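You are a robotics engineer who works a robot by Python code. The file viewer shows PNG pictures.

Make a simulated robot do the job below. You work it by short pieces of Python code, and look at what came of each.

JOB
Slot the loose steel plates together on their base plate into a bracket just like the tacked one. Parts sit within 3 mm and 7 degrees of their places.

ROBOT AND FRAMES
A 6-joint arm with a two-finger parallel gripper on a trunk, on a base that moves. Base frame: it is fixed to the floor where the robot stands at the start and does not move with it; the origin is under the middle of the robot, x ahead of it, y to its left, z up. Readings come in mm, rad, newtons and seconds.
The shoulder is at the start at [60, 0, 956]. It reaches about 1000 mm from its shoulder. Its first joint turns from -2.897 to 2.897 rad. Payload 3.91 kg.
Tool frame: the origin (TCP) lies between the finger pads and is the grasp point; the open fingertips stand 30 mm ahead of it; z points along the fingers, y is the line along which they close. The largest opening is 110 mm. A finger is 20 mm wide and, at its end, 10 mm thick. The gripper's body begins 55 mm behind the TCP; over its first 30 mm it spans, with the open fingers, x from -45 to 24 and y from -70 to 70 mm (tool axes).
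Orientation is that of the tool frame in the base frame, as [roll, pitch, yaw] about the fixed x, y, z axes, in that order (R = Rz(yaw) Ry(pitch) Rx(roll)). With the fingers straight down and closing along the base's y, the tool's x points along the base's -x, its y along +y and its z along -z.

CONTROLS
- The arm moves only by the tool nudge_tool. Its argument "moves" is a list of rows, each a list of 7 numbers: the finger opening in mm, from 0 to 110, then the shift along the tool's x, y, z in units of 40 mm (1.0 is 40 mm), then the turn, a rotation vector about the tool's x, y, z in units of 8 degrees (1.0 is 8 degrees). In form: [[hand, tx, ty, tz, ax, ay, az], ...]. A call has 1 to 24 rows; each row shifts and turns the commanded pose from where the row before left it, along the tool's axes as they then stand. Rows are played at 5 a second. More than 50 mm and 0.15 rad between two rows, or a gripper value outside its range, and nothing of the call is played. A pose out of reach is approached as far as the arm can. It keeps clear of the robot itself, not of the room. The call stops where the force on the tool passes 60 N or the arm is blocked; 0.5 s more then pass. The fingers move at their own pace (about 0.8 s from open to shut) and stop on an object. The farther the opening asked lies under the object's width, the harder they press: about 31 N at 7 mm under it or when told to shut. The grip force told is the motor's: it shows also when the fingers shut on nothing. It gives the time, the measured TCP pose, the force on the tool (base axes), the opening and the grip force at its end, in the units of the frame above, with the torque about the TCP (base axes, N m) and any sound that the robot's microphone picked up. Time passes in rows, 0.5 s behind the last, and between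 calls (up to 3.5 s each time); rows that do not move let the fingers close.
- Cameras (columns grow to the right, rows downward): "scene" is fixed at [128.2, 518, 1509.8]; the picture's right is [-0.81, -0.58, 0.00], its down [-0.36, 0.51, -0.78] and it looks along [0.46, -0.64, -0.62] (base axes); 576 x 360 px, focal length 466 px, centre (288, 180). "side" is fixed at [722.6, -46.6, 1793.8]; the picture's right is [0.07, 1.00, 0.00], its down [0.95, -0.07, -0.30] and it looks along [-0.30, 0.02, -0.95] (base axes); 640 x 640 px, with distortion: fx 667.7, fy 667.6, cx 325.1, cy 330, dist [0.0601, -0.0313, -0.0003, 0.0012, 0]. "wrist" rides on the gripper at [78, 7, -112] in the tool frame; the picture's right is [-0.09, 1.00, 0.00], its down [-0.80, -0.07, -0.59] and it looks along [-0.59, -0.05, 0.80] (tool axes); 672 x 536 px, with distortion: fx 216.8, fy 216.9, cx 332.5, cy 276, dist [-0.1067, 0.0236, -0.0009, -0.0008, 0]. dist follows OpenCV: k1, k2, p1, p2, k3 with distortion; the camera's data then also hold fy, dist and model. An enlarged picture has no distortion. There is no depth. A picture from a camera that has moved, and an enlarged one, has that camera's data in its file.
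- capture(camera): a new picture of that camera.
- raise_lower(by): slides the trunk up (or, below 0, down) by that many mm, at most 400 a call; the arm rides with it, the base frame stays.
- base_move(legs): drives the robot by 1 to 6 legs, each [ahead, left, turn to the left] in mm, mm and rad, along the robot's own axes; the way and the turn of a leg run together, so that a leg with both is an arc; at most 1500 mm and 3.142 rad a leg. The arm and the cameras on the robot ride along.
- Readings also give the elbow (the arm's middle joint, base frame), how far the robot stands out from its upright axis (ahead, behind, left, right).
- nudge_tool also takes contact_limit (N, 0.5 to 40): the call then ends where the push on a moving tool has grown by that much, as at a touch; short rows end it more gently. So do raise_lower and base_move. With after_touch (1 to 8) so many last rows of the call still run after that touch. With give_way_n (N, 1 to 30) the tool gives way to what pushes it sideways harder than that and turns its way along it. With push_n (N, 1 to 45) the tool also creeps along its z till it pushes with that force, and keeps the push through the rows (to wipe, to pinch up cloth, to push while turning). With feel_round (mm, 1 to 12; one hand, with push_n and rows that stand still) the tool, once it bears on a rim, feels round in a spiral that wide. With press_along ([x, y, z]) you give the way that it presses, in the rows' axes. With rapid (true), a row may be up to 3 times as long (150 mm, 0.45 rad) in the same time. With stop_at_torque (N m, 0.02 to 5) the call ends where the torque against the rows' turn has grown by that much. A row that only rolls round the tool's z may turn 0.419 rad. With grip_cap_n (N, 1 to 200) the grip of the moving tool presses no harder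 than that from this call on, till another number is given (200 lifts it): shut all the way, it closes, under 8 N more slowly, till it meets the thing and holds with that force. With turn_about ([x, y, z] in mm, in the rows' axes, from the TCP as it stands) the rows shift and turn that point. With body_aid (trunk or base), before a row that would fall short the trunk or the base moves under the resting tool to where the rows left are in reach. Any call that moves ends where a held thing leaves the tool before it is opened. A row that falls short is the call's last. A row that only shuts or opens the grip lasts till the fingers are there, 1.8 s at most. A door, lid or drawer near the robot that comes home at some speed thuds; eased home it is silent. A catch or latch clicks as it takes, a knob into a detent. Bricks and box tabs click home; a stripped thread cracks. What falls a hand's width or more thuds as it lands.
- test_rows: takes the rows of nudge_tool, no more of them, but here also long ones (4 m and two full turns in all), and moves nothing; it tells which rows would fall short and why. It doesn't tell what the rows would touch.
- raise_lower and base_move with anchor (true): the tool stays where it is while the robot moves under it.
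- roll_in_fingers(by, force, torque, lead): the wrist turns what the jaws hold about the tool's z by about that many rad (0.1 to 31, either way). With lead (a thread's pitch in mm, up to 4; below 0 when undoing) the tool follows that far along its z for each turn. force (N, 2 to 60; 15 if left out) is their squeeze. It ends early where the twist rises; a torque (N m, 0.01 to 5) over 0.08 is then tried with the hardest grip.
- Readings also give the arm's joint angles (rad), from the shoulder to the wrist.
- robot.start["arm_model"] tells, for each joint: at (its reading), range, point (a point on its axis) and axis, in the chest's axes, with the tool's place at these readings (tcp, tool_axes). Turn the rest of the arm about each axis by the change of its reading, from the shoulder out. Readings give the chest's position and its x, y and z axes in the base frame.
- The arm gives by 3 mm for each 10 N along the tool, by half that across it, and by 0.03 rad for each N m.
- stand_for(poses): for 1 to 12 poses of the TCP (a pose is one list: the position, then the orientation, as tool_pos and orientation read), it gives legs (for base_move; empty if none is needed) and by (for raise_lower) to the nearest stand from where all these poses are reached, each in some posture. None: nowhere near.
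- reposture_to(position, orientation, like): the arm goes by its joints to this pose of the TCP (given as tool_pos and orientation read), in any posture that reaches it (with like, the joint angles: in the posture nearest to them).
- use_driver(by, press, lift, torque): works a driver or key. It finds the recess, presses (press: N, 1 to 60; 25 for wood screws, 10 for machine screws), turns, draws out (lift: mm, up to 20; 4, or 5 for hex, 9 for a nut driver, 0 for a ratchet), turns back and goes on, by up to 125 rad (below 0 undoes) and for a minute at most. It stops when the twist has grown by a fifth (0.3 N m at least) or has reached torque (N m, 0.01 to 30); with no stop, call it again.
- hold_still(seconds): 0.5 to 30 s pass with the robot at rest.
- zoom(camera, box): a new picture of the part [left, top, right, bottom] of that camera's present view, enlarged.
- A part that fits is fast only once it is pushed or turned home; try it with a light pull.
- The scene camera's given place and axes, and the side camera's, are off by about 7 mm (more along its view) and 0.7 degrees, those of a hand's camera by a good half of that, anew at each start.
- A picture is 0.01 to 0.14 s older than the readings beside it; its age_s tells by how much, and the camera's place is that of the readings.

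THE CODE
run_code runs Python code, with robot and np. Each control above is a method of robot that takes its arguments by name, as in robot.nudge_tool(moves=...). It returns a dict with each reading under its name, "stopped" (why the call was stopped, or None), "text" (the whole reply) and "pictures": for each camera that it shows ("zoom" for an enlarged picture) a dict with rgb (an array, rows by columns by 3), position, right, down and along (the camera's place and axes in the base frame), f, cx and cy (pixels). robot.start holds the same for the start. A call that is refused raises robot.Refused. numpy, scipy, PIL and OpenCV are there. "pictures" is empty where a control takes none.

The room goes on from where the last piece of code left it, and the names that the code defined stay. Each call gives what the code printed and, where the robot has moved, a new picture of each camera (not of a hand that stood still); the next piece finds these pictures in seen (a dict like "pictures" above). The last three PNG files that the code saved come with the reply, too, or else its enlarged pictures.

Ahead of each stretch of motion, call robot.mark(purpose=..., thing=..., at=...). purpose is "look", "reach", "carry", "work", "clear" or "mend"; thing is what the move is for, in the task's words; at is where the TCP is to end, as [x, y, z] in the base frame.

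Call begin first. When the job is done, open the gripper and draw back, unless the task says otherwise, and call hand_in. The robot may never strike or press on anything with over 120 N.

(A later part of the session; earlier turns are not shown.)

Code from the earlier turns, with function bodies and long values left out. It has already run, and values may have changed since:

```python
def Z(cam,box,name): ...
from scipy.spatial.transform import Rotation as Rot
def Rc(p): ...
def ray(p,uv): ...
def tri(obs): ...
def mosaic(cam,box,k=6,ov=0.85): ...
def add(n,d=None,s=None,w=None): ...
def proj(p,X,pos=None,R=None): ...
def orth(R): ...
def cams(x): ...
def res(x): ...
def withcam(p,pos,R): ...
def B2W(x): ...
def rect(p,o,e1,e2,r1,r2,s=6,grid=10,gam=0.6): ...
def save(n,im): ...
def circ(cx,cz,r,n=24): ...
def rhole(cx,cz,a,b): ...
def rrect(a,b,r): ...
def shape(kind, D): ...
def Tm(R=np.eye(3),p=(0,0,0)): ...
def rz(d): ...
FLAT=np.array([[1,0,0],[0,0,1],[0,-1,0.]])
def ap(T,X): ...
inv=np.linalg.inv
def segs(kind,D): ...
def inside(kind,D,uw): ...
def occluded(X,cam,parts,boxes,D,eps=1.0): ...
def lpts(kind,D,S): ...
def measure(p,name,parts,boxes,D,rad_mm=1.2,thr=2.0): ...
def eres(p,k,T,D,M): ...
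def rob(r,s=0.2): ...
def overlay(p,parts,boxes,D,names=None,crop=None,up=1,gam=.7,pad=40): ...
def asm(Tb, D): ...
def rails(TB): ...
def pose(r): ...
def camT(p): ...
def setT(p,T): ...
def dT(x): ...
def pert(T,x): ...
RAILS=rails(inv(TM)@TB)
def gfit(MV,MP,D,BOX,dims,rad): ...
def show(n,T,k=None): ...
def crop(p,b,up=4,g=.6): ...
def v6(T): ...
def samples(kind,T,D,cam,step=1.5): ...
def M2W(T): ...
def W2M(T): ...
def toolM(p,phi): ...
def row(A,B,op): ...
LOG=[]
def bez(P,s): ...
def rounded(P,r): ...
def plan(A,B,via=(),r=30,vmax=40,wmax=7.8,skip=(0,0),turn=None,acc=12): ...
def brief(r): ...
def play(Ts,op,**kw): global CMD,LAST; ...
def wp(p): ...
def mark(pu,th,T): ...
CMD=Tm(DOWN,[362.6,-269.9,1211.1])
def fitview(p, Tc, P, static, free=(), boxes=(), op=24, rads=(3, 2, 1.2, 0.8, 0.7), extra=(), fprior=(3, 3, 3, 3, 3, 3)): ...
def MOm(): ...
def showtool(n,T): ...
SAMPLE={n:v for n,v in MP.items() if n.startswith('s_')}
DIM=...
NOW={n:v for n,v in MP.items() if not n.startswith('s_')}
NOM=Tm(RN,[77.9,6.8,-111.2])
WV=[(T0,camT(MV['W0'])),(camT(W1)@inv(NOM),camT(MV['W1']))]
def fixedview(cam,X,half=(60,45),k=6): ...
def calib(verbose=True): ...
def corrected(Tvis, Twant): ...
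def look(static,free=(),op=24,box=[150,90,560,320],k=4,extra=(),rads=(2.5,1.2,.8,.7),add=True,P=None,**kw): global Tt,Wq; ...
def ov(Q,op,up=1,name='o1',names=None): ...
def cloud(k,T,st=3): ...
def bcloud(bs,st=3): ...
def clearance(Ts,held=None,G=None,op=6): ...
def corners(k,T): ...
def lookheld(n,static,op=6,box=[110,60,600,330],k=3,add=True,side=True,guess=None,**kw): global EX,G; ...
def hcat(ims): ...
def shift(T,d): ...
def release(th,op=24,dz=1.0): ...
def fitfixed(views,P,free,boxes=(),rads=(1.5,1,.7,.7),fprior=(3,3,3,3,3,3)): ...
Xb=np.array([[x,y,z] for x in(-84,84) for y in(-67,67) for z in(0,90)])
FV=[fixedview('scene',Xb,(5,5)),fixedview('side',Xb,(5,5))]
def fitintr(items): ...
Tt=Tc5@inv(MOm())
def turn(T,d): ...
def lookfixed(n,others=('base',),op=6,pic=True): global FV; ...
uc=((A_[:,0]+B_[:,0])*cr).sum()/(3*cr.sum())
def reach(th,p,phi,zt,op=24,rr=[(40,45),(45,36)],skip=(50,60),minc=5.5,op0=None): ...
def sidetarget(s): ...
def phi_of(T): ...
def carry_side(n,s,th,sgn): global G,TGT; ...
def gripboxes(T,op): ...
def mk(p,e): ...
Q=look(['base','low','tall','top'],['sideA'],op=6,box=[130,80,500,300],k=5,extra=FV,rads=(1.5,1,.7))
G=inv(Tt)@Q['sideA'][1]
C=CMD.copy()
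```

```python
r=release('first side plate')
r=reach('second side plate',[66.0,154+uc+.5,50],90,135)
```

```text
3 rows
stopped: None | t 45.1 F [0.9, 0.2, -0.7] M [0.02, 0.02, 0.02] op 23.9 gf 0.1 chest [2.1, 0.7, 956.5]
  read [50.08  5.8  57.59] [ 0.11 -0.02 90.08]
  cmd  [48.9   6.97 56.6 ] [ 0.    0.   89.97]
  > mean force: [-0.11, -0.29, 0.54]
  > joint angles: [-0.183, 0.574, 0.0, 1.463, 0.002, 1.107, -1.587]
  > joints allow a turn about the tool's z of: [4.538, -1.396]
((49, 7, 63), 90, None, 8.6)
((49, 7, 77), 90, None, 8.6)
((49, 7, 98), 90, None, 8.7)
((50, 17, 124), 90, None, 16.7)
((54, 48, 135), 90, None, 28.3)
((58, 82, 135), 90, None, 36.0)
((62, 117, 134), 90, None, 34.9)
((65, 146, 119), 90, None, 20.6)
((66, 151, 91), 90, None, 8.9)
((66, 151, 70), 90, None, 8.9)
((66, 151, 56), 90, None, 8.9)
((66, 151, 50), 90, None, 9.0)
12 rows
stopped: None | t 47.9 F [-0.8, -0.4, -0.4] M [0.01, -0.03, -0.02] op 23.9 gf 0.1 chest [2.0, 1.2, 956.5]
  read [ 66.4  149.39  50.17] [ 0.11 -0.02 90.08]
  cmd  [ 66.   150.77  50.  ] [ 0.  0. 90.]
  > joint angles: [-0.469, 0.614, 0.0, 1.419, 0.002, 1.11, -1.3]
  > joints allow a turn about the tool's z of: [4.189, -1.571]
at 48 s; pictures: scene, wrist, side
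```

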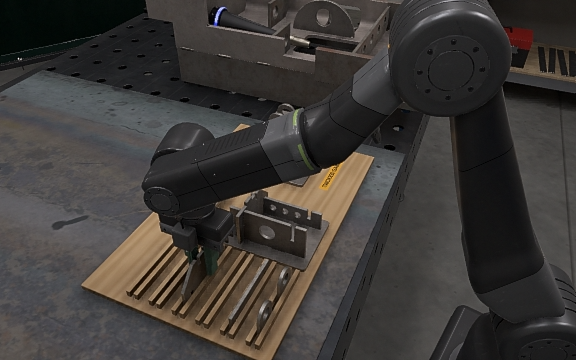

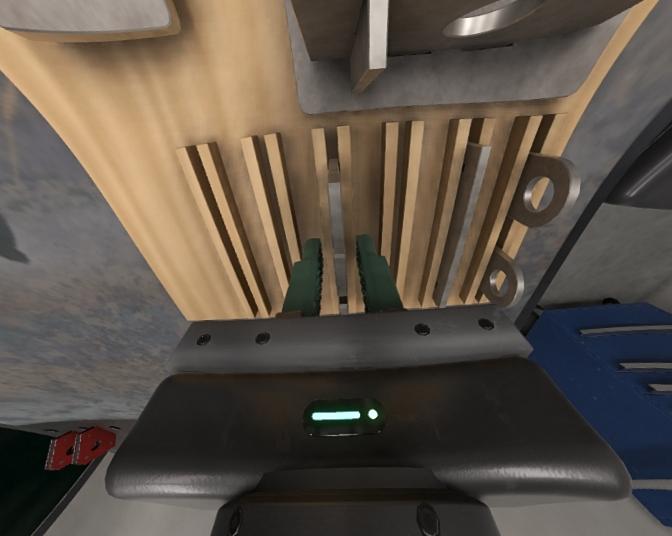

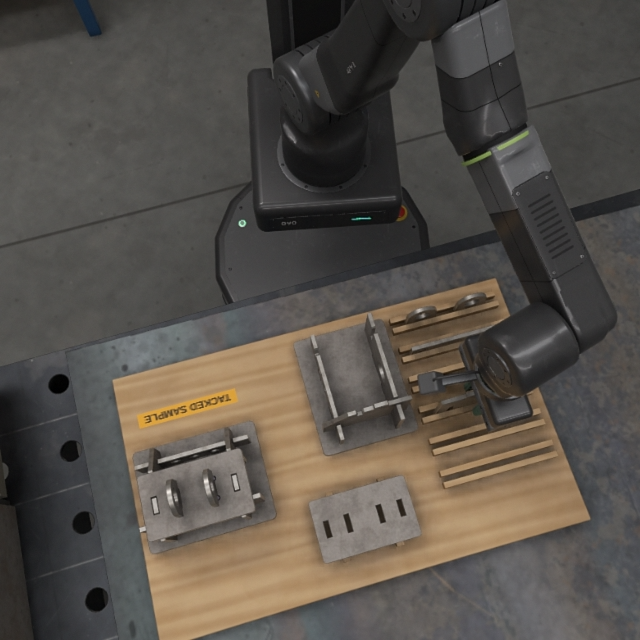

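```python
NOW['sideA']=('side',TGT.copy())
lookfixed(None,('low','tall','sideA'),op=24)
Q=look(['sideB','bar','lugA','lugB','base','tall'],box=[220,0,672,330],k=3);ov(Q,24,.5,'o2')
```

```text
{(0, 'low'): (365, 0.04), (0, 'tall'): (364, 0.06), (0, 'sideA'): (117, 0.11), (1, 'low'): (385, 0.02), (1, 'tall'): (441, 0.03), (1, 'sideA'): (349, 0.09)}
low [ -0.21 -40.04  -0.04] [   0.07   -0.   -179.83]
tall [-0.   39.27  0.  ] [ 0.   -0.02  0.04]
sideA [49.53 -0.71 -0.36] [  0.05  -0.08 -90.18]
{('w', 'sideB'): (174, 0.07), ('w', 'bar'): (191, 0.04), ('w', 'lugA'): (104, 0.2), ('w', 'lugB'): (70, 0.23), ('w', 'base'): (280, 0.13), ('w', 'tall'): (150, 0.12)}
vis  [ 66.58 149.71  51.  ] [ 0.14  0.04 90.14]
read [ 68.19 149.39  51.19] [ 0.1  -0.07 90.11]
cmd  [ 66.   150.77  50.  ] [ 0.  0. 90.]
at 48 s; pictures: o1.png, o2.png
```

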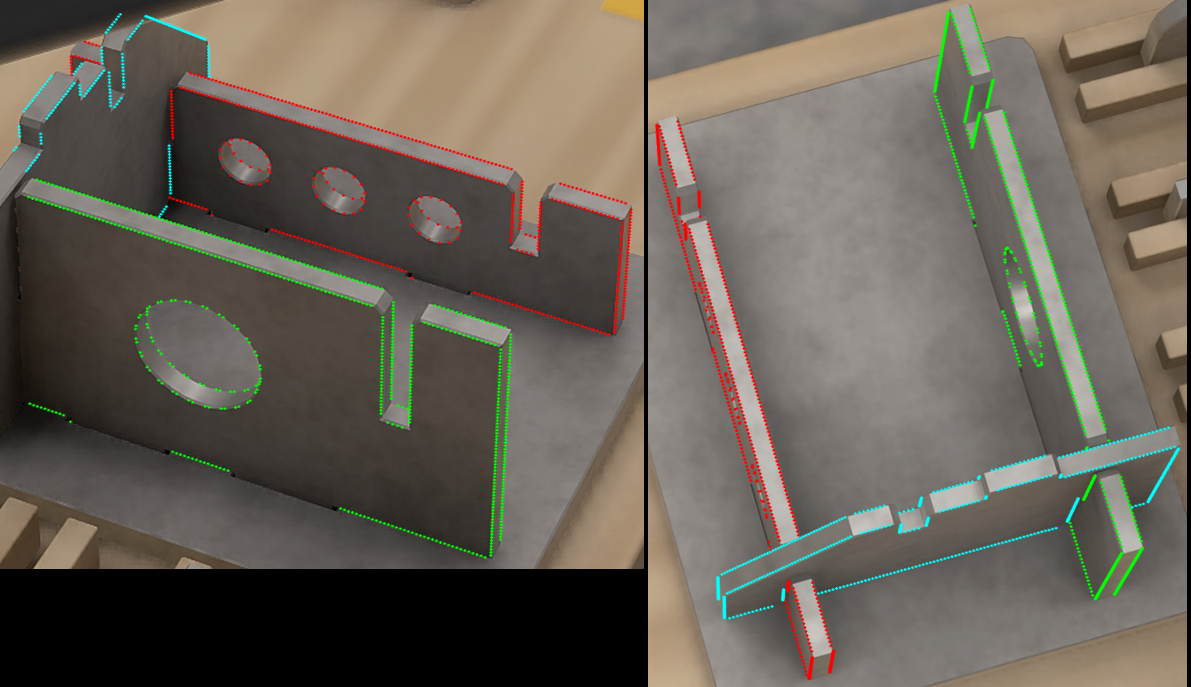

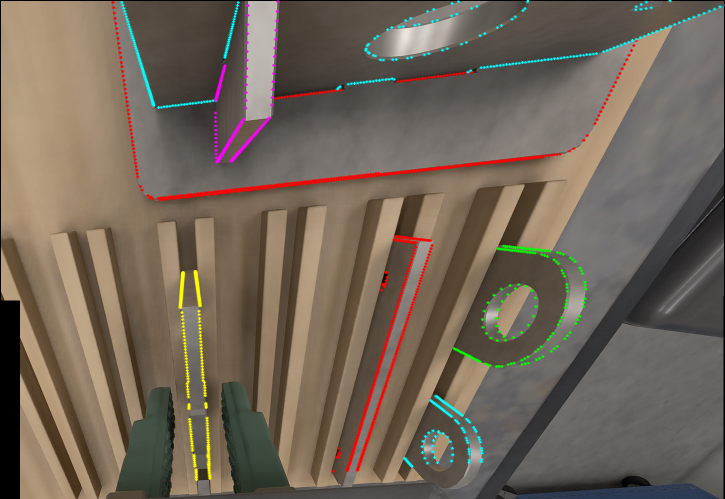

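```python
CMD=shift(CMD,[.3,-1.3,.3])   # bookkeeping only: mean offset of the arm from its commands
def carry_side(n,s,th,sgn,d):
    global G,TGT
    r=play([shift(CMD,d)]*3,0);assert 4<r['opening']<8 and r['grasp_force']>20
    G=inv(Tt)@NOW[n][1];G[1,3]=0
    TGT=sidetarget(s);show('target',TGT);E=TGT@inv(G);showtool('tool',E)
    p0=W2M(CMD)[:3,3];e=E[:3,3]
    B=M2W(toolM(e+[0,0,69.3+6],phi_of(E)+.15*sgn))
    L=shift(CMD,[0,0,102]);T1=plan(CMD,L,vmax=30,acc=8)
    T2=plan(L,B,via=[wp([e[0],e[1],p0[2]+106])],r=[(40,18)],skip=(0,8),turn=180*sgn,wmax=8.2,acc=10)
    c=clearance(T1+T2,n,G);assert min(x[2] for x in c[2:-2])>10 and len(T2)<=24
    mark('carry',th,M2W(E));r=play(T1,0);assert r['contact_force'][2]<-1.8 and not r['stopped']
    return play(T2,0)
r=carry_side('sideB',-1,'second side plate',-1,[-.4,0,0])
lookfixed('sideB',());show('target',TGT)
```

```text
3 rows
stopped: None | t 49.1 F [-0.1, 0.2, -0.3] M [-0.07, -0.01, 0.01] op 5.9 gf 30.9 chest [2.0, 1.2, 956.5]
  read [ 65.49 149.88  50.17] [ 0.22  0.09 90.08]
  cmd  [ 65.9  149.47  50.3 ] [ 0.  0. 90.]
  > mean force: [-0.44, -0.36, 0.01]
  > joint angles: [-0.469, 0.613, 0.0, 1.421, 0.002, 1.11, -1.3]
  > joints allow a turn about the tool's z of: [4.189, -1.571]
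target [-49.56  -0.46   0.  ] [  0.     0.   -90.14]
tool [-49.6    3.81  59.54] [  0.05   0.05 -90.01]
((66, 149, 56), 90, 0.3, 20.3)
((66, 149, 69), 90, 4.7, 33.2)
((66, 149, 89), 90, 24.4, 53.0)
((66, 149, 114), 90, 37.3, 78.0)
((66, 149, 134), 90, 37.6, 86.5)
((66, 149, 147), 90, 41.2, 92.2)
((66, 149, 152), 90, 44.0, 95.2)
((62, 144, 152), 84, 39.1, 91.5)
((57, 138, 153), 76, 34.6, 84.8)
((51, 131, 153), 68, 34.3, 77.6)
((46, 125, 153), 60, 39.0, 71.9)
((41, 118, 153), 52, 39.3, 67.2)
((36, 112, 153), 44, 38.0, 63.8)
((31, 105, 154), 36, 37.4, 62.1)
((26, 99, 154), 28, 37.2, 61.4)
((20, 92, 154), 20, 37.5, 59.3)
((15, 86, 154), 13, 38.1, 58.3)
((10, 79, 154), 4, 32.3, 57.8)
((5, 72, 154), -3, 26.8, 56.0)
((0, 66, 155), -11, 25.8, 54.7)
((-5, 60, 155), -19, 21.1, 54.5)
((-11, 53, 155), -27, 18.6, 54.7)
((-16, 46, 155), -35, 20.7, 54.8)
((-21, 40, 155), -43, 26.5, 55.0)
((-26, 33, 155), -51, 26.6, 55.2)
((-31, 27, 155), -59, 26.5, 55.0)
((-37, 20, 155), -67, 25.7, 54.2)
((-42, 14, 153), -75, 23.9, 53.0)
((-46, 8, 149), -82, 20.4, 51.2)
((-49, 4, 142), -90, 13.7, 47.0)
((-50, 4, 135), -90, 6.5, 40.7)
7 rows
stopped: None | t 50.9 F [-0.7, 0.1, -3.7] M [0.0, 0.02, 0.02] op 5.9 gf 31.2 chest [2.1, 1.2, 956.5]
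  read [ 67.33 150.39 153.93] [ 0.22  0.09 90.08]
  cmd  [ 65.9  149.47 152.3 ] [ 0.  0. 90.]
  > joint angles: [-0.471, 0.504, 0.0, 1.269, 0.002, 1.37, -1.299]
  > joints allow a turn about the tool's z of: [4.189, -1.571]
24 rows
stopped: None | t 56.5 F [0.0, -0.9, -3.2] M [0.02, -0.04, -0.02] op 5.9 gf 31.3 chest [1.7, 0.6, 956.5]
  read [-49.78   4.79 135.22] [ -0.22  -0.15 -89.78]
  cmd  [-49.6    3.81 134.84] [  0.     0.   -90.16]
  > joint angles: [-0.182, 0.272, 0.0, 1.639, -0.002, 1.232, 1.55]
  > joints allow a turn about the tool's z of: [1.396, -4.538]
{(0, 'sideB'): (218, 0.09), (1, 'sideB'): (114, 0.13)}
sideB [-49.92  -0.36  77.16] [ -0.    -0.53 -89.93]
target [-49.56  -0.46   0.  ] [  0.     0.   -90.14]
at 57 s; pictures: scene, wrist, side, o1.png
```

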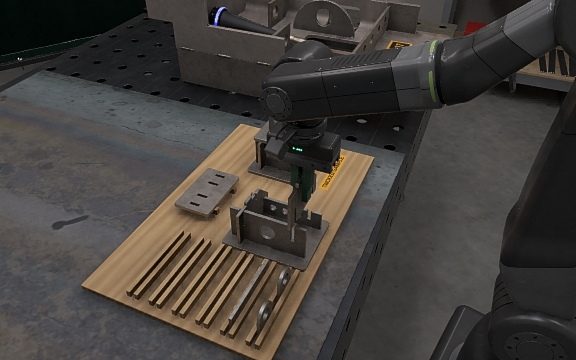

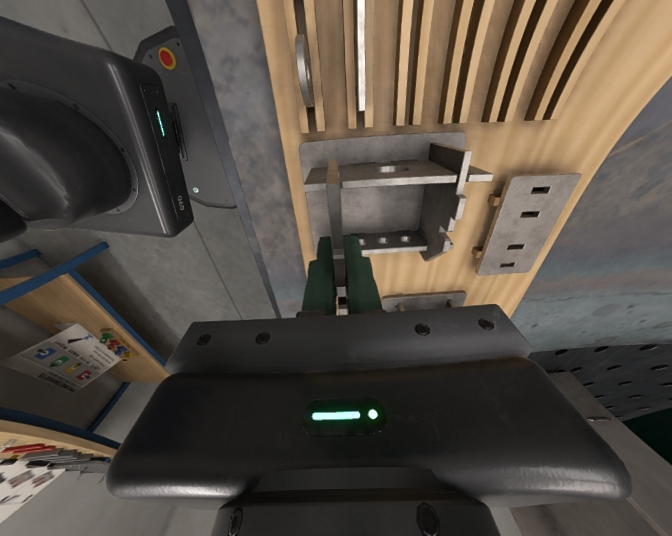

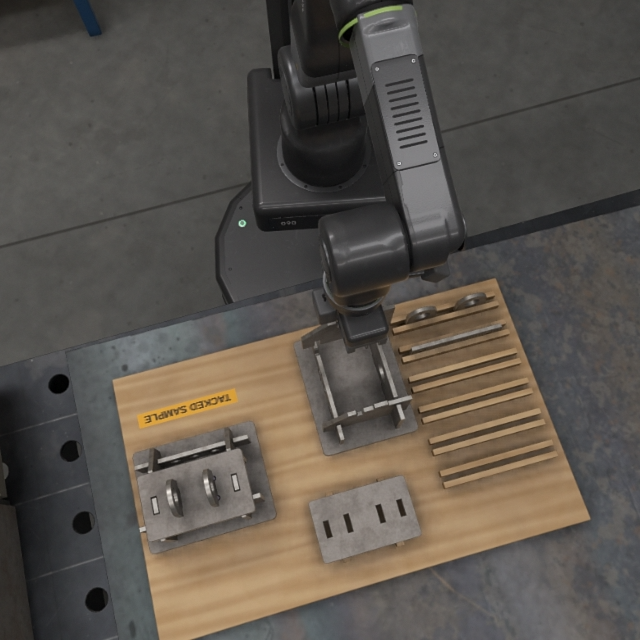

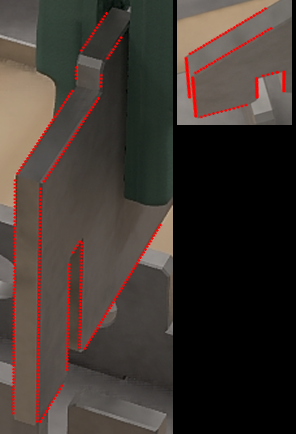

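```python
Q=look(['base','low','tall','top','sideA','bar'],['sideB'],op=6,box=[280,60,600,300],k=4,extra=FV,rads=(1.5,1,.7))
G=inv(Tt)@Q['sideB'][1];d=TGT[:3,3]-Q['sideB'][1][:3,3];print(d);assert np.hypot(d[0],d[1])<1
C=CMD.copy();mark('work','second side plate',shift(C,d))
zs=[2,6,10,15,20,25,30,35,39,42,45,49,53,57,61,66,71,75,-d[2]+1.3]
r=play([shift(C,[d[0]*.6,d[1]*.6,-z]) for z in zs],0,contact_limit=10)
lookfixed('sideB',());show('target',TGT)
```

```text
{('w', 'base'): (332, 0.04), ('w', 'low'): (168, 0.05), ('w', 'tall'): (357, 0.09), ('w', 'top'): (525, 0.08), ('w', 'sideA'): (348, 0.19), ('w', 'bar'): (83, 0.03), ('w', 'sideB'): (148, 0.1), (0, 'sideB'): (217, 0.13), (1, 'sideB'): (114, 0.13)}
vis  [-49.74   4.62 136.5 ] [ -0.26  -0.01 -89.68]
read [-49.39   5.12 135.96] [ -0.25  -0.12 -89.61]
cmd  [-49.6    3.81 134.84] [  0.     0.   -90.16]
sideB [-49.97  -0.39  77.26] [ -0.13  -0.71 -89.88]
[  0.418  -0.07  -77.259]
19 rows
stopped: None | t 60.8 F [-1.3, -1.4, -1.7] M [0.03, 0.04, 0.05] op 5.9 gf 30.7 chest [1.7, 0.6, 956.6]
  read [-49.43   6.09  59.21] [ -0.05  -0.03 -89.95]
  cmd  [-49.35   3.77  56.28] [  0.     0.   -90.16]
  > joint angles: [-0.182, 0.38, 0.0, 1.756, 0.0, 1.004, 1.553]
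  > joints allow a turn about the tool's z of: [1.396, -4.538]
{(0, 'sideB'): (161, 0.11), (1, 'sideB'): (96, 0.22)}
sideB [-48.97   0.52  -0.29] [  0.02   0.04 -90.05]
target [-49.56  -0.46   0.  ] [  0.     0.   -90.14]
at 61 s; pictures: scene, wrist, side, o1.png
```

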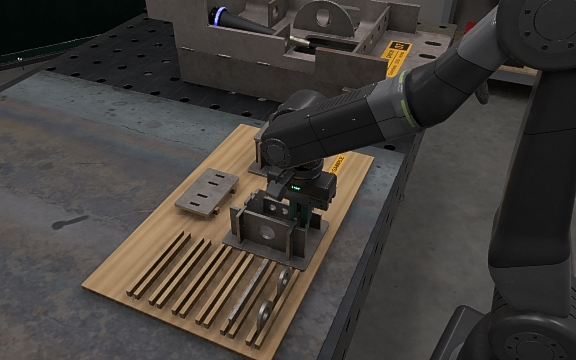

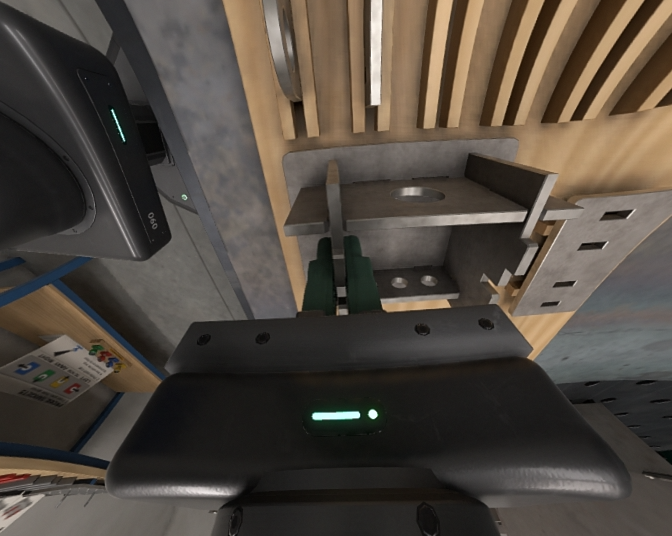

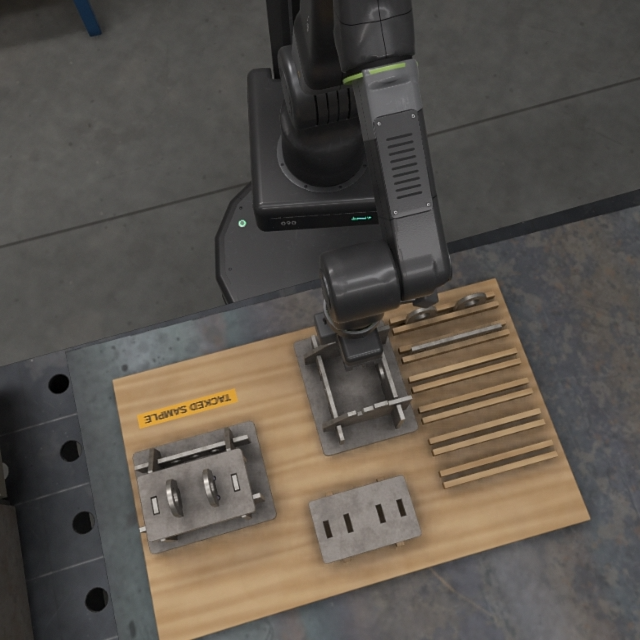

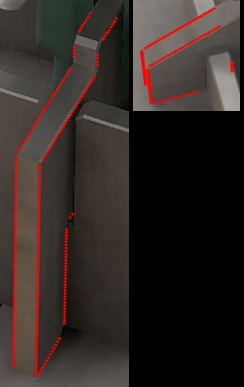

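```python
CMD=shift(CMD,[0,.7,.5]);TW,MOUNT,SC=calib(False)
r=release('second side plate')
r=reach('tie bar',[-23.1,153.9,38],-90,135)
```

```text
x [ 2.26  -1.184 -8.152  0.035 -0.042  0.34  -4.883 -2.496  4.412 -0.512 -0.006 -0.209  0.941  0.769 -0.154 -0.282] 
sd [0.17  0.162 0.552 0.039 0.04  0.094 0.139 0.312 0.463 0.05  0.073 0.085 0.088 0.106 0.489 0.095]
3 rows
stopped: None | t 62.0 F [0.4, -0.1, 0.0] M [0.01, -0.01, 0.03] op 23.5 gf 0.0 chest [1.7, 0.6, 956.5]
  read [-49.72   6.4   59.57] [ -0.06  -0.01 -89.88]
  cmd  [-49.58   4.57  58.04] [ -0.01   0.02 -90.09]
  > mean force: [-0.16, -0.2, 0.27]
  > joint angles: [-0.182, 0.38, 0.0, 1.756, 0.0, 1.004, 1.555]
  > joints allow a turn about the tool's z of: [1.396, -4.538]
((-50, 5, 64), -90, None, 8.4)
((-50, 5, 80), -90, None, 8.4)
((-50, 5, 102), -90, None, 8.5)
((-47, 19, 128), -90, None, 21.1)
((-41, 53, 135), -90, None, 31.2)
((-34, 90, 135), -90, None, 39.3)
((-28, 126, 134), -90, None, 58.8)
((-23, 152, 113), -90, None, 44.7)
((-23, 154, 82), -90, None, 23.7)
((-23, 154, 60), -90, None, 11.7)
((-23, 154, 44), -90, None, 8.6)
((-23, 154, 38), -90, None, 2.2)
Traceback (most recent call last):
  File "code39", line 4, in <module>
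    r=reach('tie bar',[-23.1,153.9,38],-90,135)
  File "code28", line 8, in reach
    c=clearance(Ts,op=op);assert min(x[3] for x in c)>minc
                                 ^^^^^^^^^^^^^^^^^^^^^^^^^
AssertionError
at 62 s; pictures: scene, wrist, side
```

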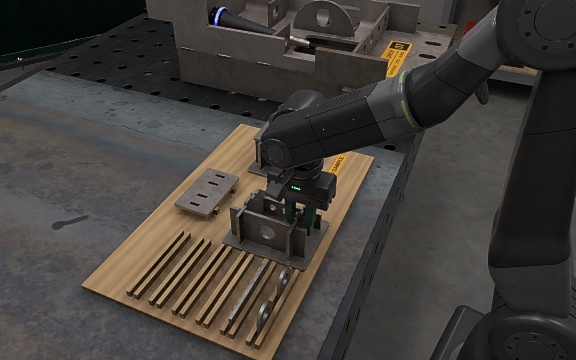

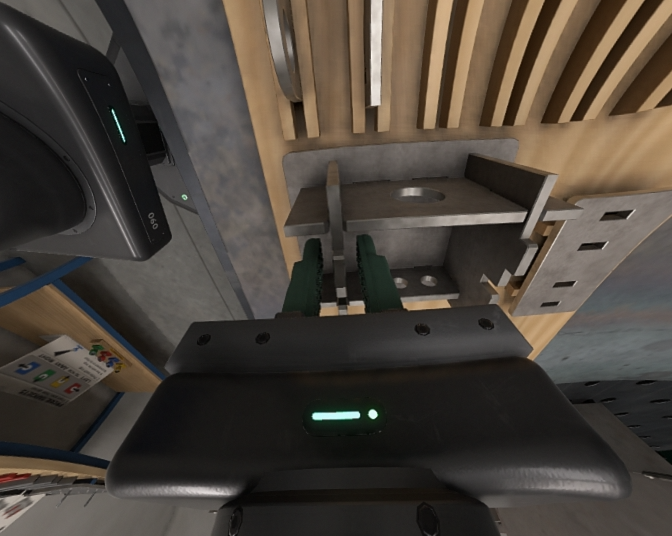

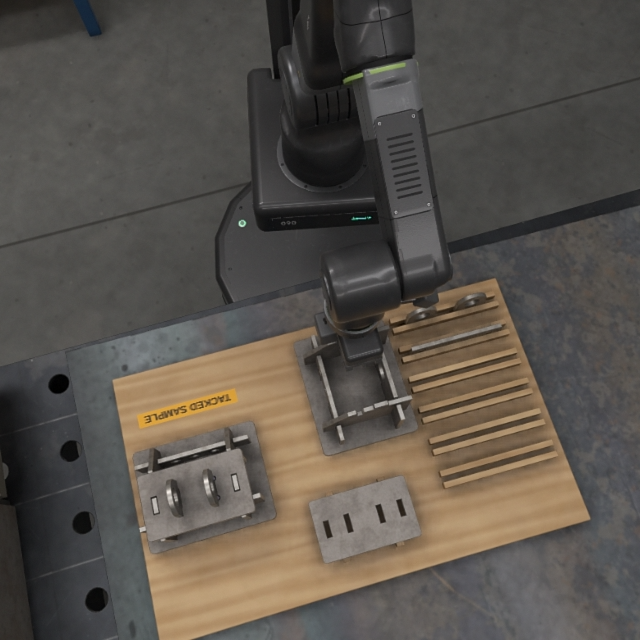

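```python
lookfixed(None,('low','tall','sideA','sideB'),op=24)
Q=look(['bar','lugA','lugB'],box=[190,80,420,330],k=4,add=False);ov(Q,24,.6,'o2',['bar','lugA','lugB'])
```

```text
{(0, 'low'): (102, 0.05), (0, 'tall'): (388, 0.06), (0, 'sideA'): (224, 0.1), (0, 'sideB'): (198, 0.11), (1, 'low'): (346, 0.03), (1, 'tall'): (199, 0.11), (1, 'sideA'): (349, 0.05), (1, 'sideB'): (101, 0.21)}
low [  0.35 -39.83  -0.02] [  0.15   0.02 179.86]
tall [ 0.27 39.23 -0.08] [-0.07 -0.11 -0.02]
sideA [49.39 -0.51 -0.59] [ -0.08  -0.   -90.16]
sideB [-49.02   0.27  -0.11] [  0.05  -0.05 -90.06]
{('w', 'bar'): (44, 0.04), ('w', 'lugA'): (40, 0.12)}
vis  [-51.12   6.74  58.07] [  5.36  -2.33 -89.4 ]
read [-47.8    5.28  60.49] [ -0.1   -0.17 -89.84]
cmd  [-49.58   4.57  58.04] [ -0.01   0.02 -90.09]
at 62 s; pictures: o1.png, o2.png
```

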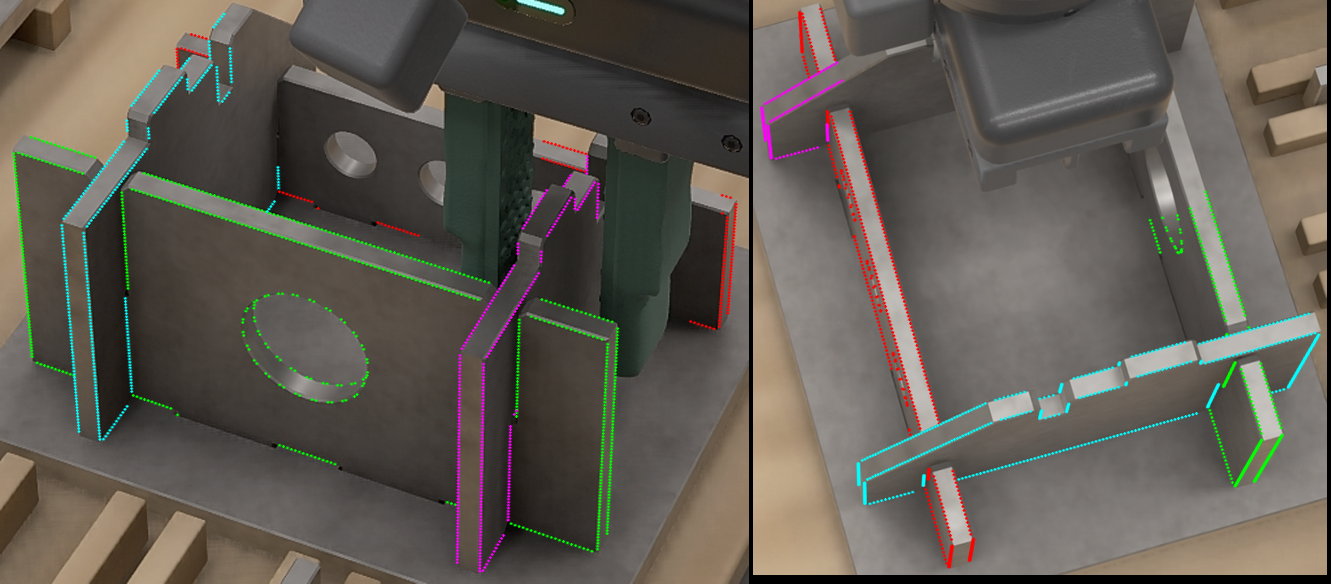

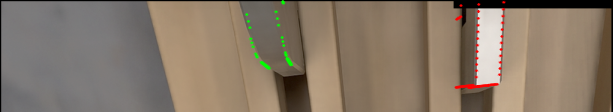

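```python
r=reach('tie bar',[-23.3,153.9,38.3],-90,135,minc=2)
Q=look(['bar','lugA','lugB'],box=[190,80,420,330],k=4,add=False);ov(Q,24,.6,'o2',['bar','lugA','lugB'])
lookfixed(None,('low','tall','sideA','sideB'),op=24)
```

```text
((-50, 5, 64), -90, None, 8.5)
((-50, 5, 80), -90, None, 8.5)
((-50, 5, 102), -90, None, 8.6)
((-47, 19, 128), -90, None, 20.9)
((-41, 53, 135), -90, None, 31.1)
((-35, 89, 135), -90, None, 39.0)
((-28, 125, 134), -90, None, 58.8)
((-24, 152, 113), -90, None, 44.7)
((-23, 154, 83), -90, None, 23.7)
((-23, 154, 60), -90, None, 11.7)
((-23, 154, 45), -90, None, 8.7)
((-23, 154, 38), -90, None, 2.5)
12 rows
stopped: None | t 64.8 F [-0.5, -0.9, -0.4] M [0.01, -0.02, -0.01] op 23.5 gf 0.0 chest [1.7, 1.1, 956.5]
  read [-22.51 156.94  40.79] [ -0.06  -0.13 -89.88]
  cmd  [-23.3 153.9  38.3] [  0.   0. -90.]
  > joint angles: [-0.543, 0.466, 0.0, 1.7, -0.002, 0.976, 1.916]
  > joints allow a turn about the tool's z of: [1.047, -4.887]
{('w', 'bar'): (128, 0.16), ('w', 'lugA'): (16, 0.09), ('w', 'lugB'): (106, 0.09)}
vis  [-22.35 156.04  40.21] [ -0.17  -0.53 -89.92]
read [-22.33 157.54  39.81] [ -0.08  -0.09 -89.89]
cmd  [-23.3 153.9  38.3] [  0.   0. -90.]
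{(0, 'low'): (80, 0.11), (0, 'tall'): (123, 0.07), (0, 'sideB'): (44, 0.06), (1, 'low'): (344, 0.02), (1, 'tall'): (382, 0.03), (1, 'sideA'): (297, 0.07), (1, 'sideB'): (348, 0.1)}
low [  0.51 -39.86   0.47] [  0.14   0.41 179.84]
tall [ 0.24 39.34  0.03] [-0.03 -0.04 -0.12]
sideA [48.82 -0.05 -0.5 ] [ -0.54   0.49 -90.3 ]
sideB [-49.13   0.09  -0.75] [ -0.2    0.32 -89.92]
at 65 s; pictures: scene, wrist, side, o2.png, o1.png
```

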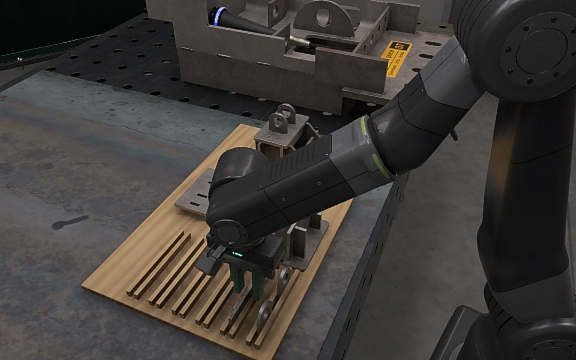

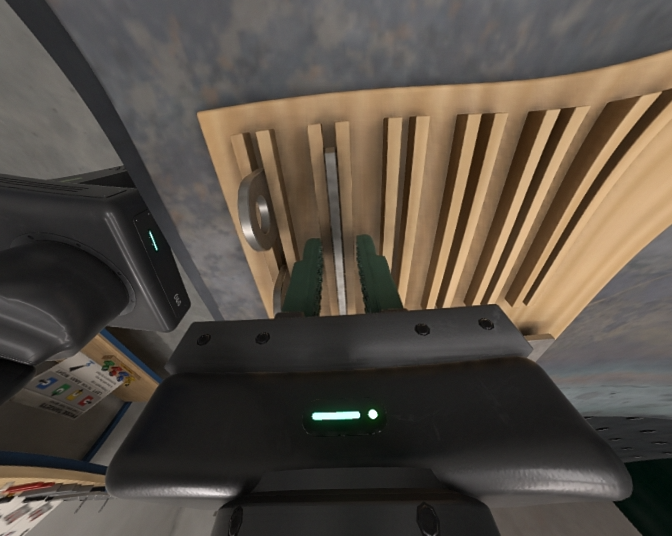

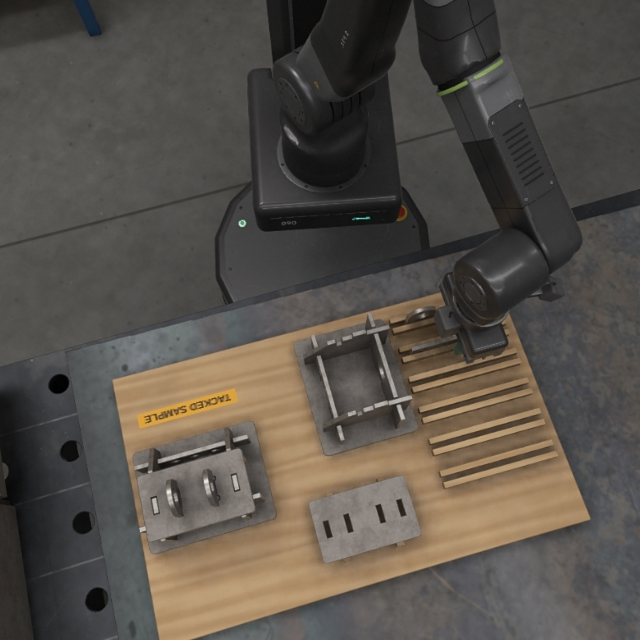

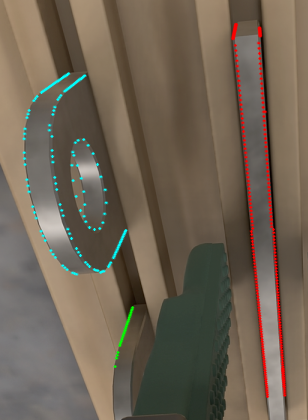

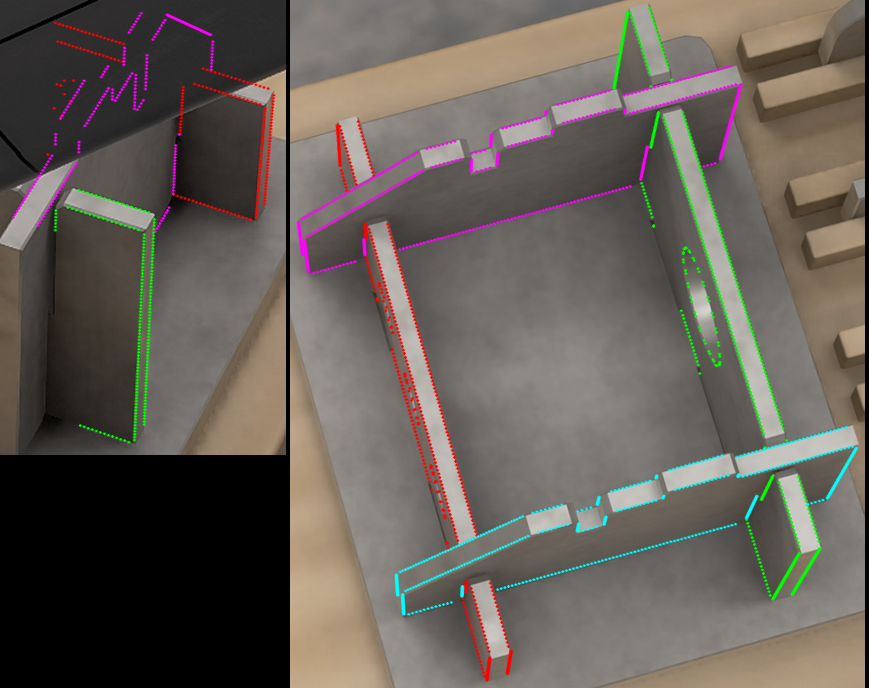

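```python
def upright(names,op=24):
    for n in names:
        k,T=NOW[n];y=np.degrees(np.arctan2(T[1,0],T[0,0]));c=ap(T,[0,0,30]);NOW[n]=(k,Tm(rz(y),[c[0],c[1],-.42 if k=='side' else 0]))
    NOW.update(fitfixed(FV,NOW,names,gripboxes(W2M(pose(LAST)),op),rads=(1.2,.7,.7),fprior=(3,3,.01,.01,.01,3)))
upright(['low','tall','sideA','sideB'])
def topline(u,z):
    a,b=[ap(NOW[n][1],[u,0,62]) for n in('sideA','sideB')];d=a-b;m=(a+b)/2;print('span',np.linalg.norm(d))
    return Tm(rz(np.degrees(np.arctan2(d[1],d[0]))),[m[0],m[1],z])
TGT=topline(DIM['SBC'],39.65)@Tm(rz(180));show('target',TGT)
CMD=shift(CMD,[.8,2.0,1.7])
C=shift(CMD,[-.7,-2,-1.6]);r=play([C]*3,[20,0,0]);assert 4<r['opening']<8 and r['grasp_force']>20
G=inv(toolM([-23.1,154.1,38.6],-90))@NOW['bar'][1];G[1,3]=0
E=TGT@inv(G);e=E[:3,3];p0=W2M(CMD)[:3,3];showtool('tool',E)
B=M2W(toolM(e+[0,0,29.7+6],phi_of(E)+.1))
Ts=plan(CMD,B,via=[wp([p0[0],p0[1],146]),wp([e[0],e[1],146])],r=[(18,25),(35,22)],skip=(105,15),vmax=35,acc=8)
c=clearance(Ts,'bar',G);assert min(x[2] for x in c[2:-2])>12
mark('carry','tie bar',M2W(E));r=play(Ts,0)
lookfixed('bar',());show('target',TGT)
```

```text
{(0, 'low'): (80, 0.07), (0, 'tall'): (123, 0.07), (0, 'sideB'): (44, 0.03), (1, 'low'): (358, 0.03), (1, 'tall'): (384, 0.02), (1, 'sideA'): (349, 0.08), (1, 'sideB'): (348, 0.12)}
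low [  0.32 -39.75   0.  ] [  0.     0.   179.86]
tall [ 0.2  39.39  0.  ] [-0.   -0.   -0.11]
sideA [49.47 -0.6  -0.42] [ -0.    -0.   -90.23]
sideB [-48.88  -0.22  -0.42] [ -0.     0.   -89.95]
span 98.30243035968385
target [  0.28 -10.23  39.65] [  0.     0.   179.78]
3 rows
stopped: None | t 65.7 F [-0.2, -0.2, 0.3] M [0.06, 0.01, 0.04] op 5.6 gf 31.0 chest [1.6, 1.1, 956.5]
  read [-22.84 153.77  38.52] [ -0.06  -0.13 -89.88]
  cmd  [-23.2 153.9  38.4] [  0.   0. -90.]
  > mean force: [-0.84, -0.04, 1.44]
  > joint angles: [-0.538, 0.468, 0.0, 1.703, -0.002, 0.969, 1.909]
  > joints allow a turn about the tool's z of: [1.047, -4.887]
tool [  0.09 -10.4   86.3 ] [ 0.22  0.   -0.27]
((-23, 154, 45), -90, 0.2, 9.6)
((-23, 154, 61), -90, 9.3, 24.8)
((-23, 154, 84), -90, 32.7, 31.7)
((-23, 154, 116), -90, 35.6, 52.1)
((-22, 146, 143), -88, 41.3, 73.7)
((-20, 133, 146), -81, 39.4, 76.4)
((-18, 119, 146), -73, 33.0, 66.3)
((-16, 106, 146), -65, 30.2, 58.6)
((-14, 92, 146), -57, 30.0, 54.2)
((-13, 78, 146), -50, 27.2, 49.1)
((-11, 65, 146), -42, 23.4, 45.8)
((-9, 51, 146), -34, 22.4, 45.7)
((-7, 37, 146), -27, 22.4, 44.4)
((-5, 23, 146), -19, 22.4, 45.7)
((-3, 10, 145), -11, 21.3, 45.6)
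((-1, -3, 140), -3, 17.6, 46.1)
((0, -10, 129), 0, 13.1, 41.1)
((0, -10, 122), 0, 6.4, 38.1)
18 rows
stopped: None | t 69.7 F [-1.0, 0.0, -1.5] M [-0.01, 0.0, 0.02] op 5.5 gf 30.9 chest [1.9, 0.6, 956.5]
  read [  0.59 -10.39 119.39] [-0.11 -0.03 -0.14]
  cmd  [  0.09 -10.4  122.  ] [ 0.    0.   -0.17]
  > joint angles: [-0.145, 0.401, 0.0, 1.52, -0.002, 1.218, -0.047]
  > joints allow a turn about the tool's z of: [2.967, -2.967]
{(0, 'bar'): (161, 0.05), (1, 'bar'): (90, 0.04)}
bar [ -0.07 -11.32  69.85] [  0.48  -0.02 179.76]
target [  0.28 -10.23  39.65] [  0.     0.   179.78]
at 70 s; pictures: scene, wrist, side, o1.png
```

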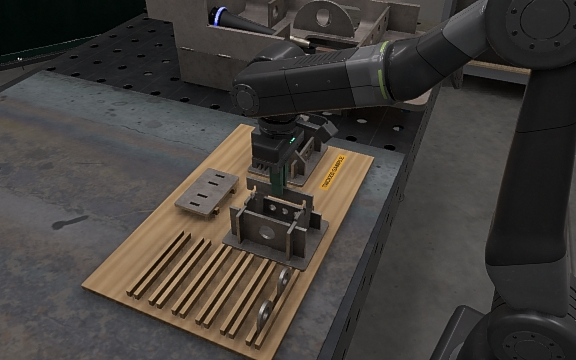

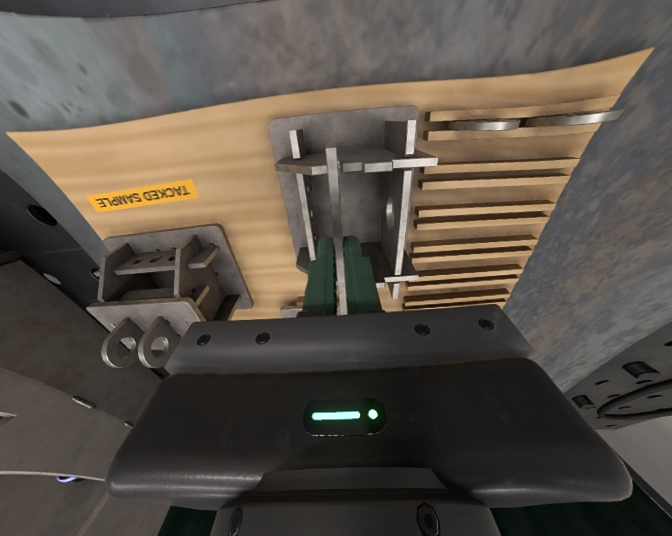

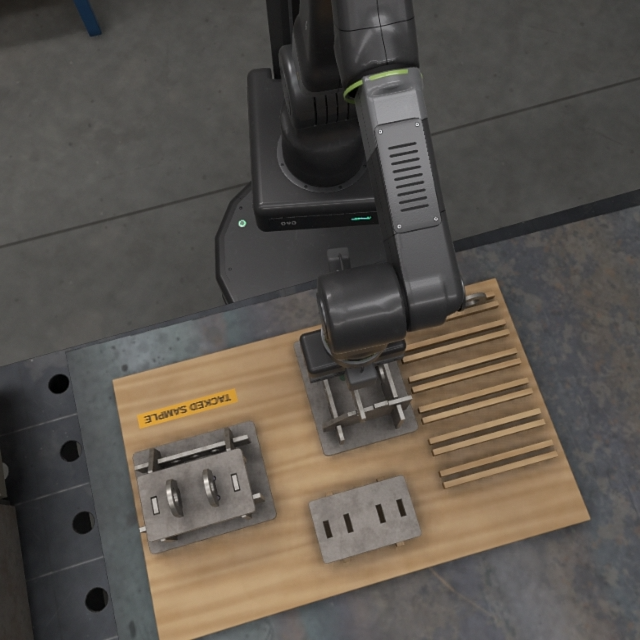

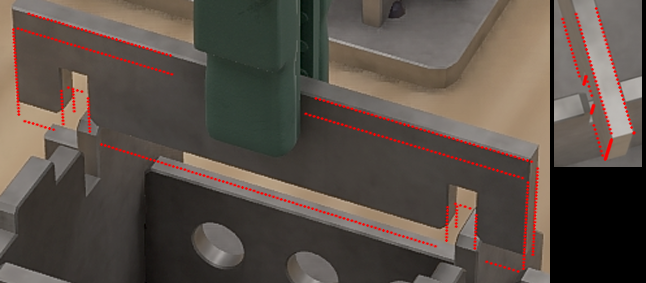

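```python
NOW['bar']=('bar',W2M(CMD)@G)
Q=look(['base','low','tall','sideB','lugA','s_base','s_low','s_sideB','s_top'],[],op=6,box=[80,90,540,330],k=4,P={**NOW,**SAMPLE})
NOW['bar']=('bar',Tt@G)
Wq,Tc,Q=fitview(Wq,camT(Wq),{**NOW,**SAMPLE},['base','low','tall','sideB','lugA','s_base','s_low','s_sideB','s_top'],['bar'],boxes=RAILS,op=6,rads=(1.5,1,.7),extra=FV)
NOW['bar']=Q['bar'];Tt=Tc@inv(MOm());show('bar',Q['bar'][1]);show('target',TGT);print(G[:3,3]);G=inv(Tt)@Q['bar'][1];print(G[:3,3])
gb=gripboxes(Tt,6);save('o1',hcat([overlay(v,NOW,gb[:7] if v is Wq else gb,DIM,names=['bar'],up=1.5) for v in FV+[Wq]]))
```

```text
{('w', 'base'): (293, 0.08), ('w', 'low'): (265, 0.07), ('w', 'tall'): (344, 0.15), ('w', 'sideB'): (288, 0.05), ('w', 'lugA'): (115, 0.21), ('w', 's_base'): (356, 0.11), ('w', 's_low'): (291, 0.08), ('w', 's_sideB'): (181, 0.08), ('w', 's_top'): (205, 0.08)}
vis  [  0.71 -11.6  121.18] [-0.05 -0.03 -0.03]
read [  0.28 -12.   120.14] [-0.16  0.07 -0.11]
cmd  [  0.09 -10.4  122.  ] [ 0.    0.   -0.17]
{('w', 'base'): (293, 0.08), ('w', 'low'): (265, 0.08), ('w', 'tall'): (344, 0.15), ('w', 'sideB'): (288, 0.05), ('w', 'lugA'): (113, 0.22), ('w', 's_base'): (354, 0.11), ('w', 's_low'): (290, 0.08), ('w', 's_sideB'): (181, 0.08), ('w', 's_top'): (204, 0.08), ('w', 'bar'): (135, 0.08), (0, 'bar'): (291, 0.03), (1, 'bar'): (90, 0.06)}
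bar [  0.19 -11.8   74.92] [  0.46  -0.01 179.77]
target [  0.28 -10.23  39.65] [  0.     0.   179.78]
[-0.192  0.    46.651]
[ 0.54  -0.144 46.279]
at 70 s; pictures: o1.png
```

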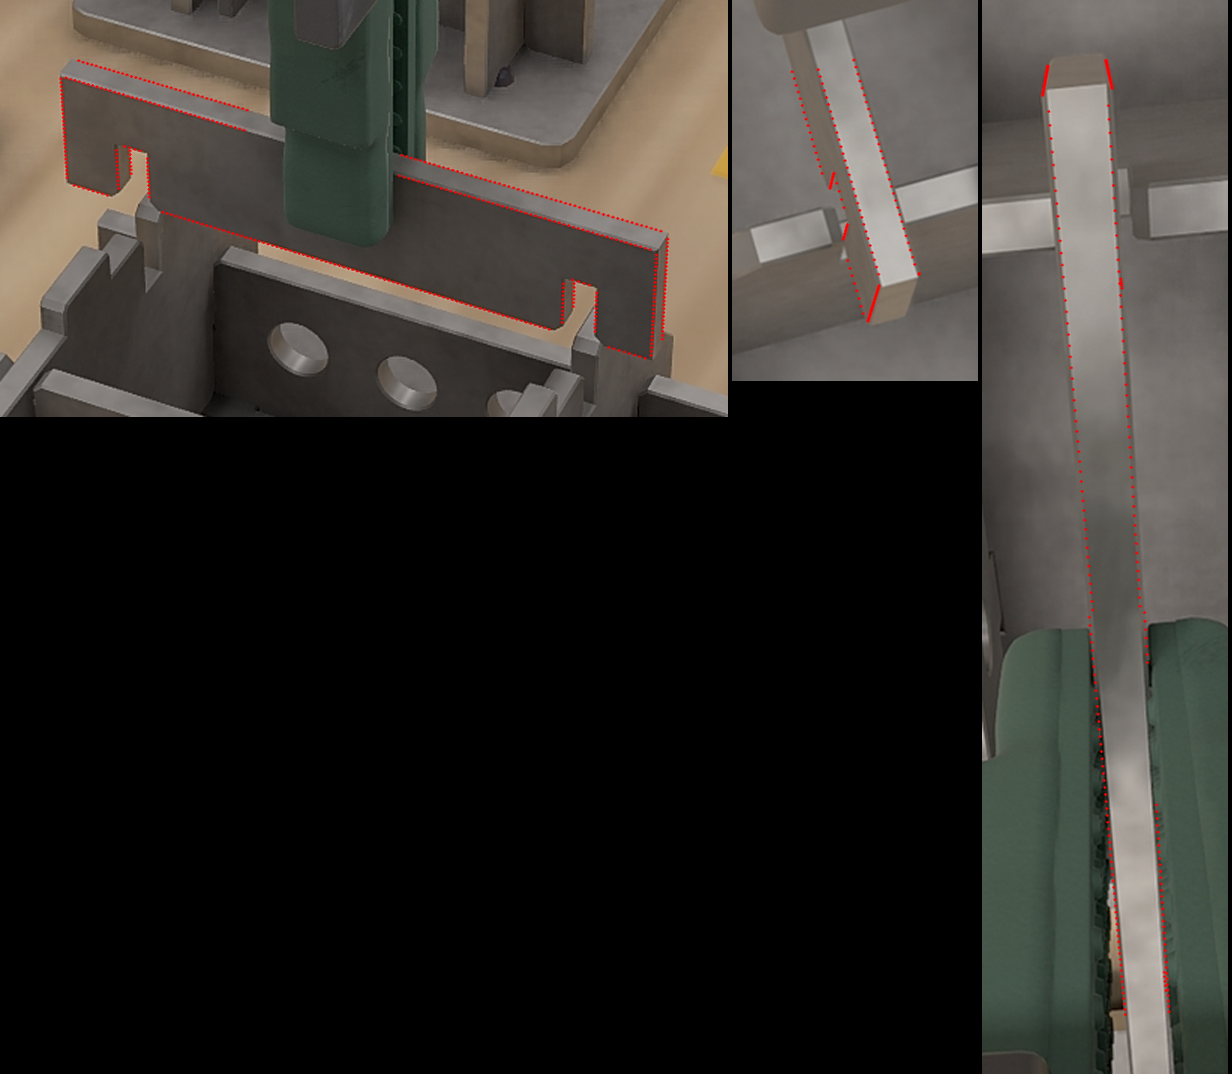

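```python
def settled(): return W2M(camT(robot.capture(camera='wrist')['pictures']['wrist'])@inv(NOM))
def lookfixed(n,others=(),op=6,guess=None):
    global FV
    Tr=settled();showtool('settled',Tr)
    if n: NOW[n]=(NOW[n][0],Tr@G if guess is None else guess)
    X=np.vstack([Xb]+[corners(*NOW[m]) for m in ([n] if n else [])+list(others)])
    FV=[fixedview('scene',X,(5,5)),fixedview('side',X,(5,5))];gb=gripboxes(Tr,op)+RAILS
    fr=([n] if n else [])+list(others)
    if not fr: return
    Q=fitfixed(FV,NOW,fr,gb,rads=(2,1.2,.7,.7));NOW.update(Q)
    save('o1',hcat([overlay(FV[0],Q,gb,DIM,names=fr,up=1.5,pad=30),overlay(FV[1],Q,gb,DIM,names=fr,up=1,pad=30)]))
C=CMD.copy();mark('work','tie bar',shift(C,[0,1.1,-35.3]))
r=play([shift(C,[.1,1.1,-z]) for z in(1,3,5.5,8,12,16,19,22,26,30,33.5,36.8)],0,contact_limit=9)
lookfixed('bar');show('target',TGT)
```

```text
12 rows
stopped: None | t 72.5 F [0.3, 1.2, -0.1] M [0.03, -0.01, 0.05] op 5.5 gf 30.8 chest [1.8, 0.8, 956.6]
  read [  1.02 -11.19  85.9 ] [ 0.02 -0.03 -0.08]
  cmd  [ 0.19 -9.3  85.2 ] [ 0.    0.   -0.17]
  > joint angles: [-0.145, 0.445, 0.0, 1.571, 0.002, 1.124, -0.051]
  > joints allow a turn about the tool's z of: [2.967, -2.967]
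settled [  0.11 -10.48  85.55] [ 0.12 -0.01 -0.03]
{(0, 'bar'): (213, 0.04), (1, 'bar'): (97, 0.04)}
bar [  0.03 -10.83  39.7 ] [  0.05  -0.2  179.78]
target [  0.28 -10.23  39.65] [  0.     0.   179.78]
at 73 s; pictures: scene, wrist, side, o1.png
```

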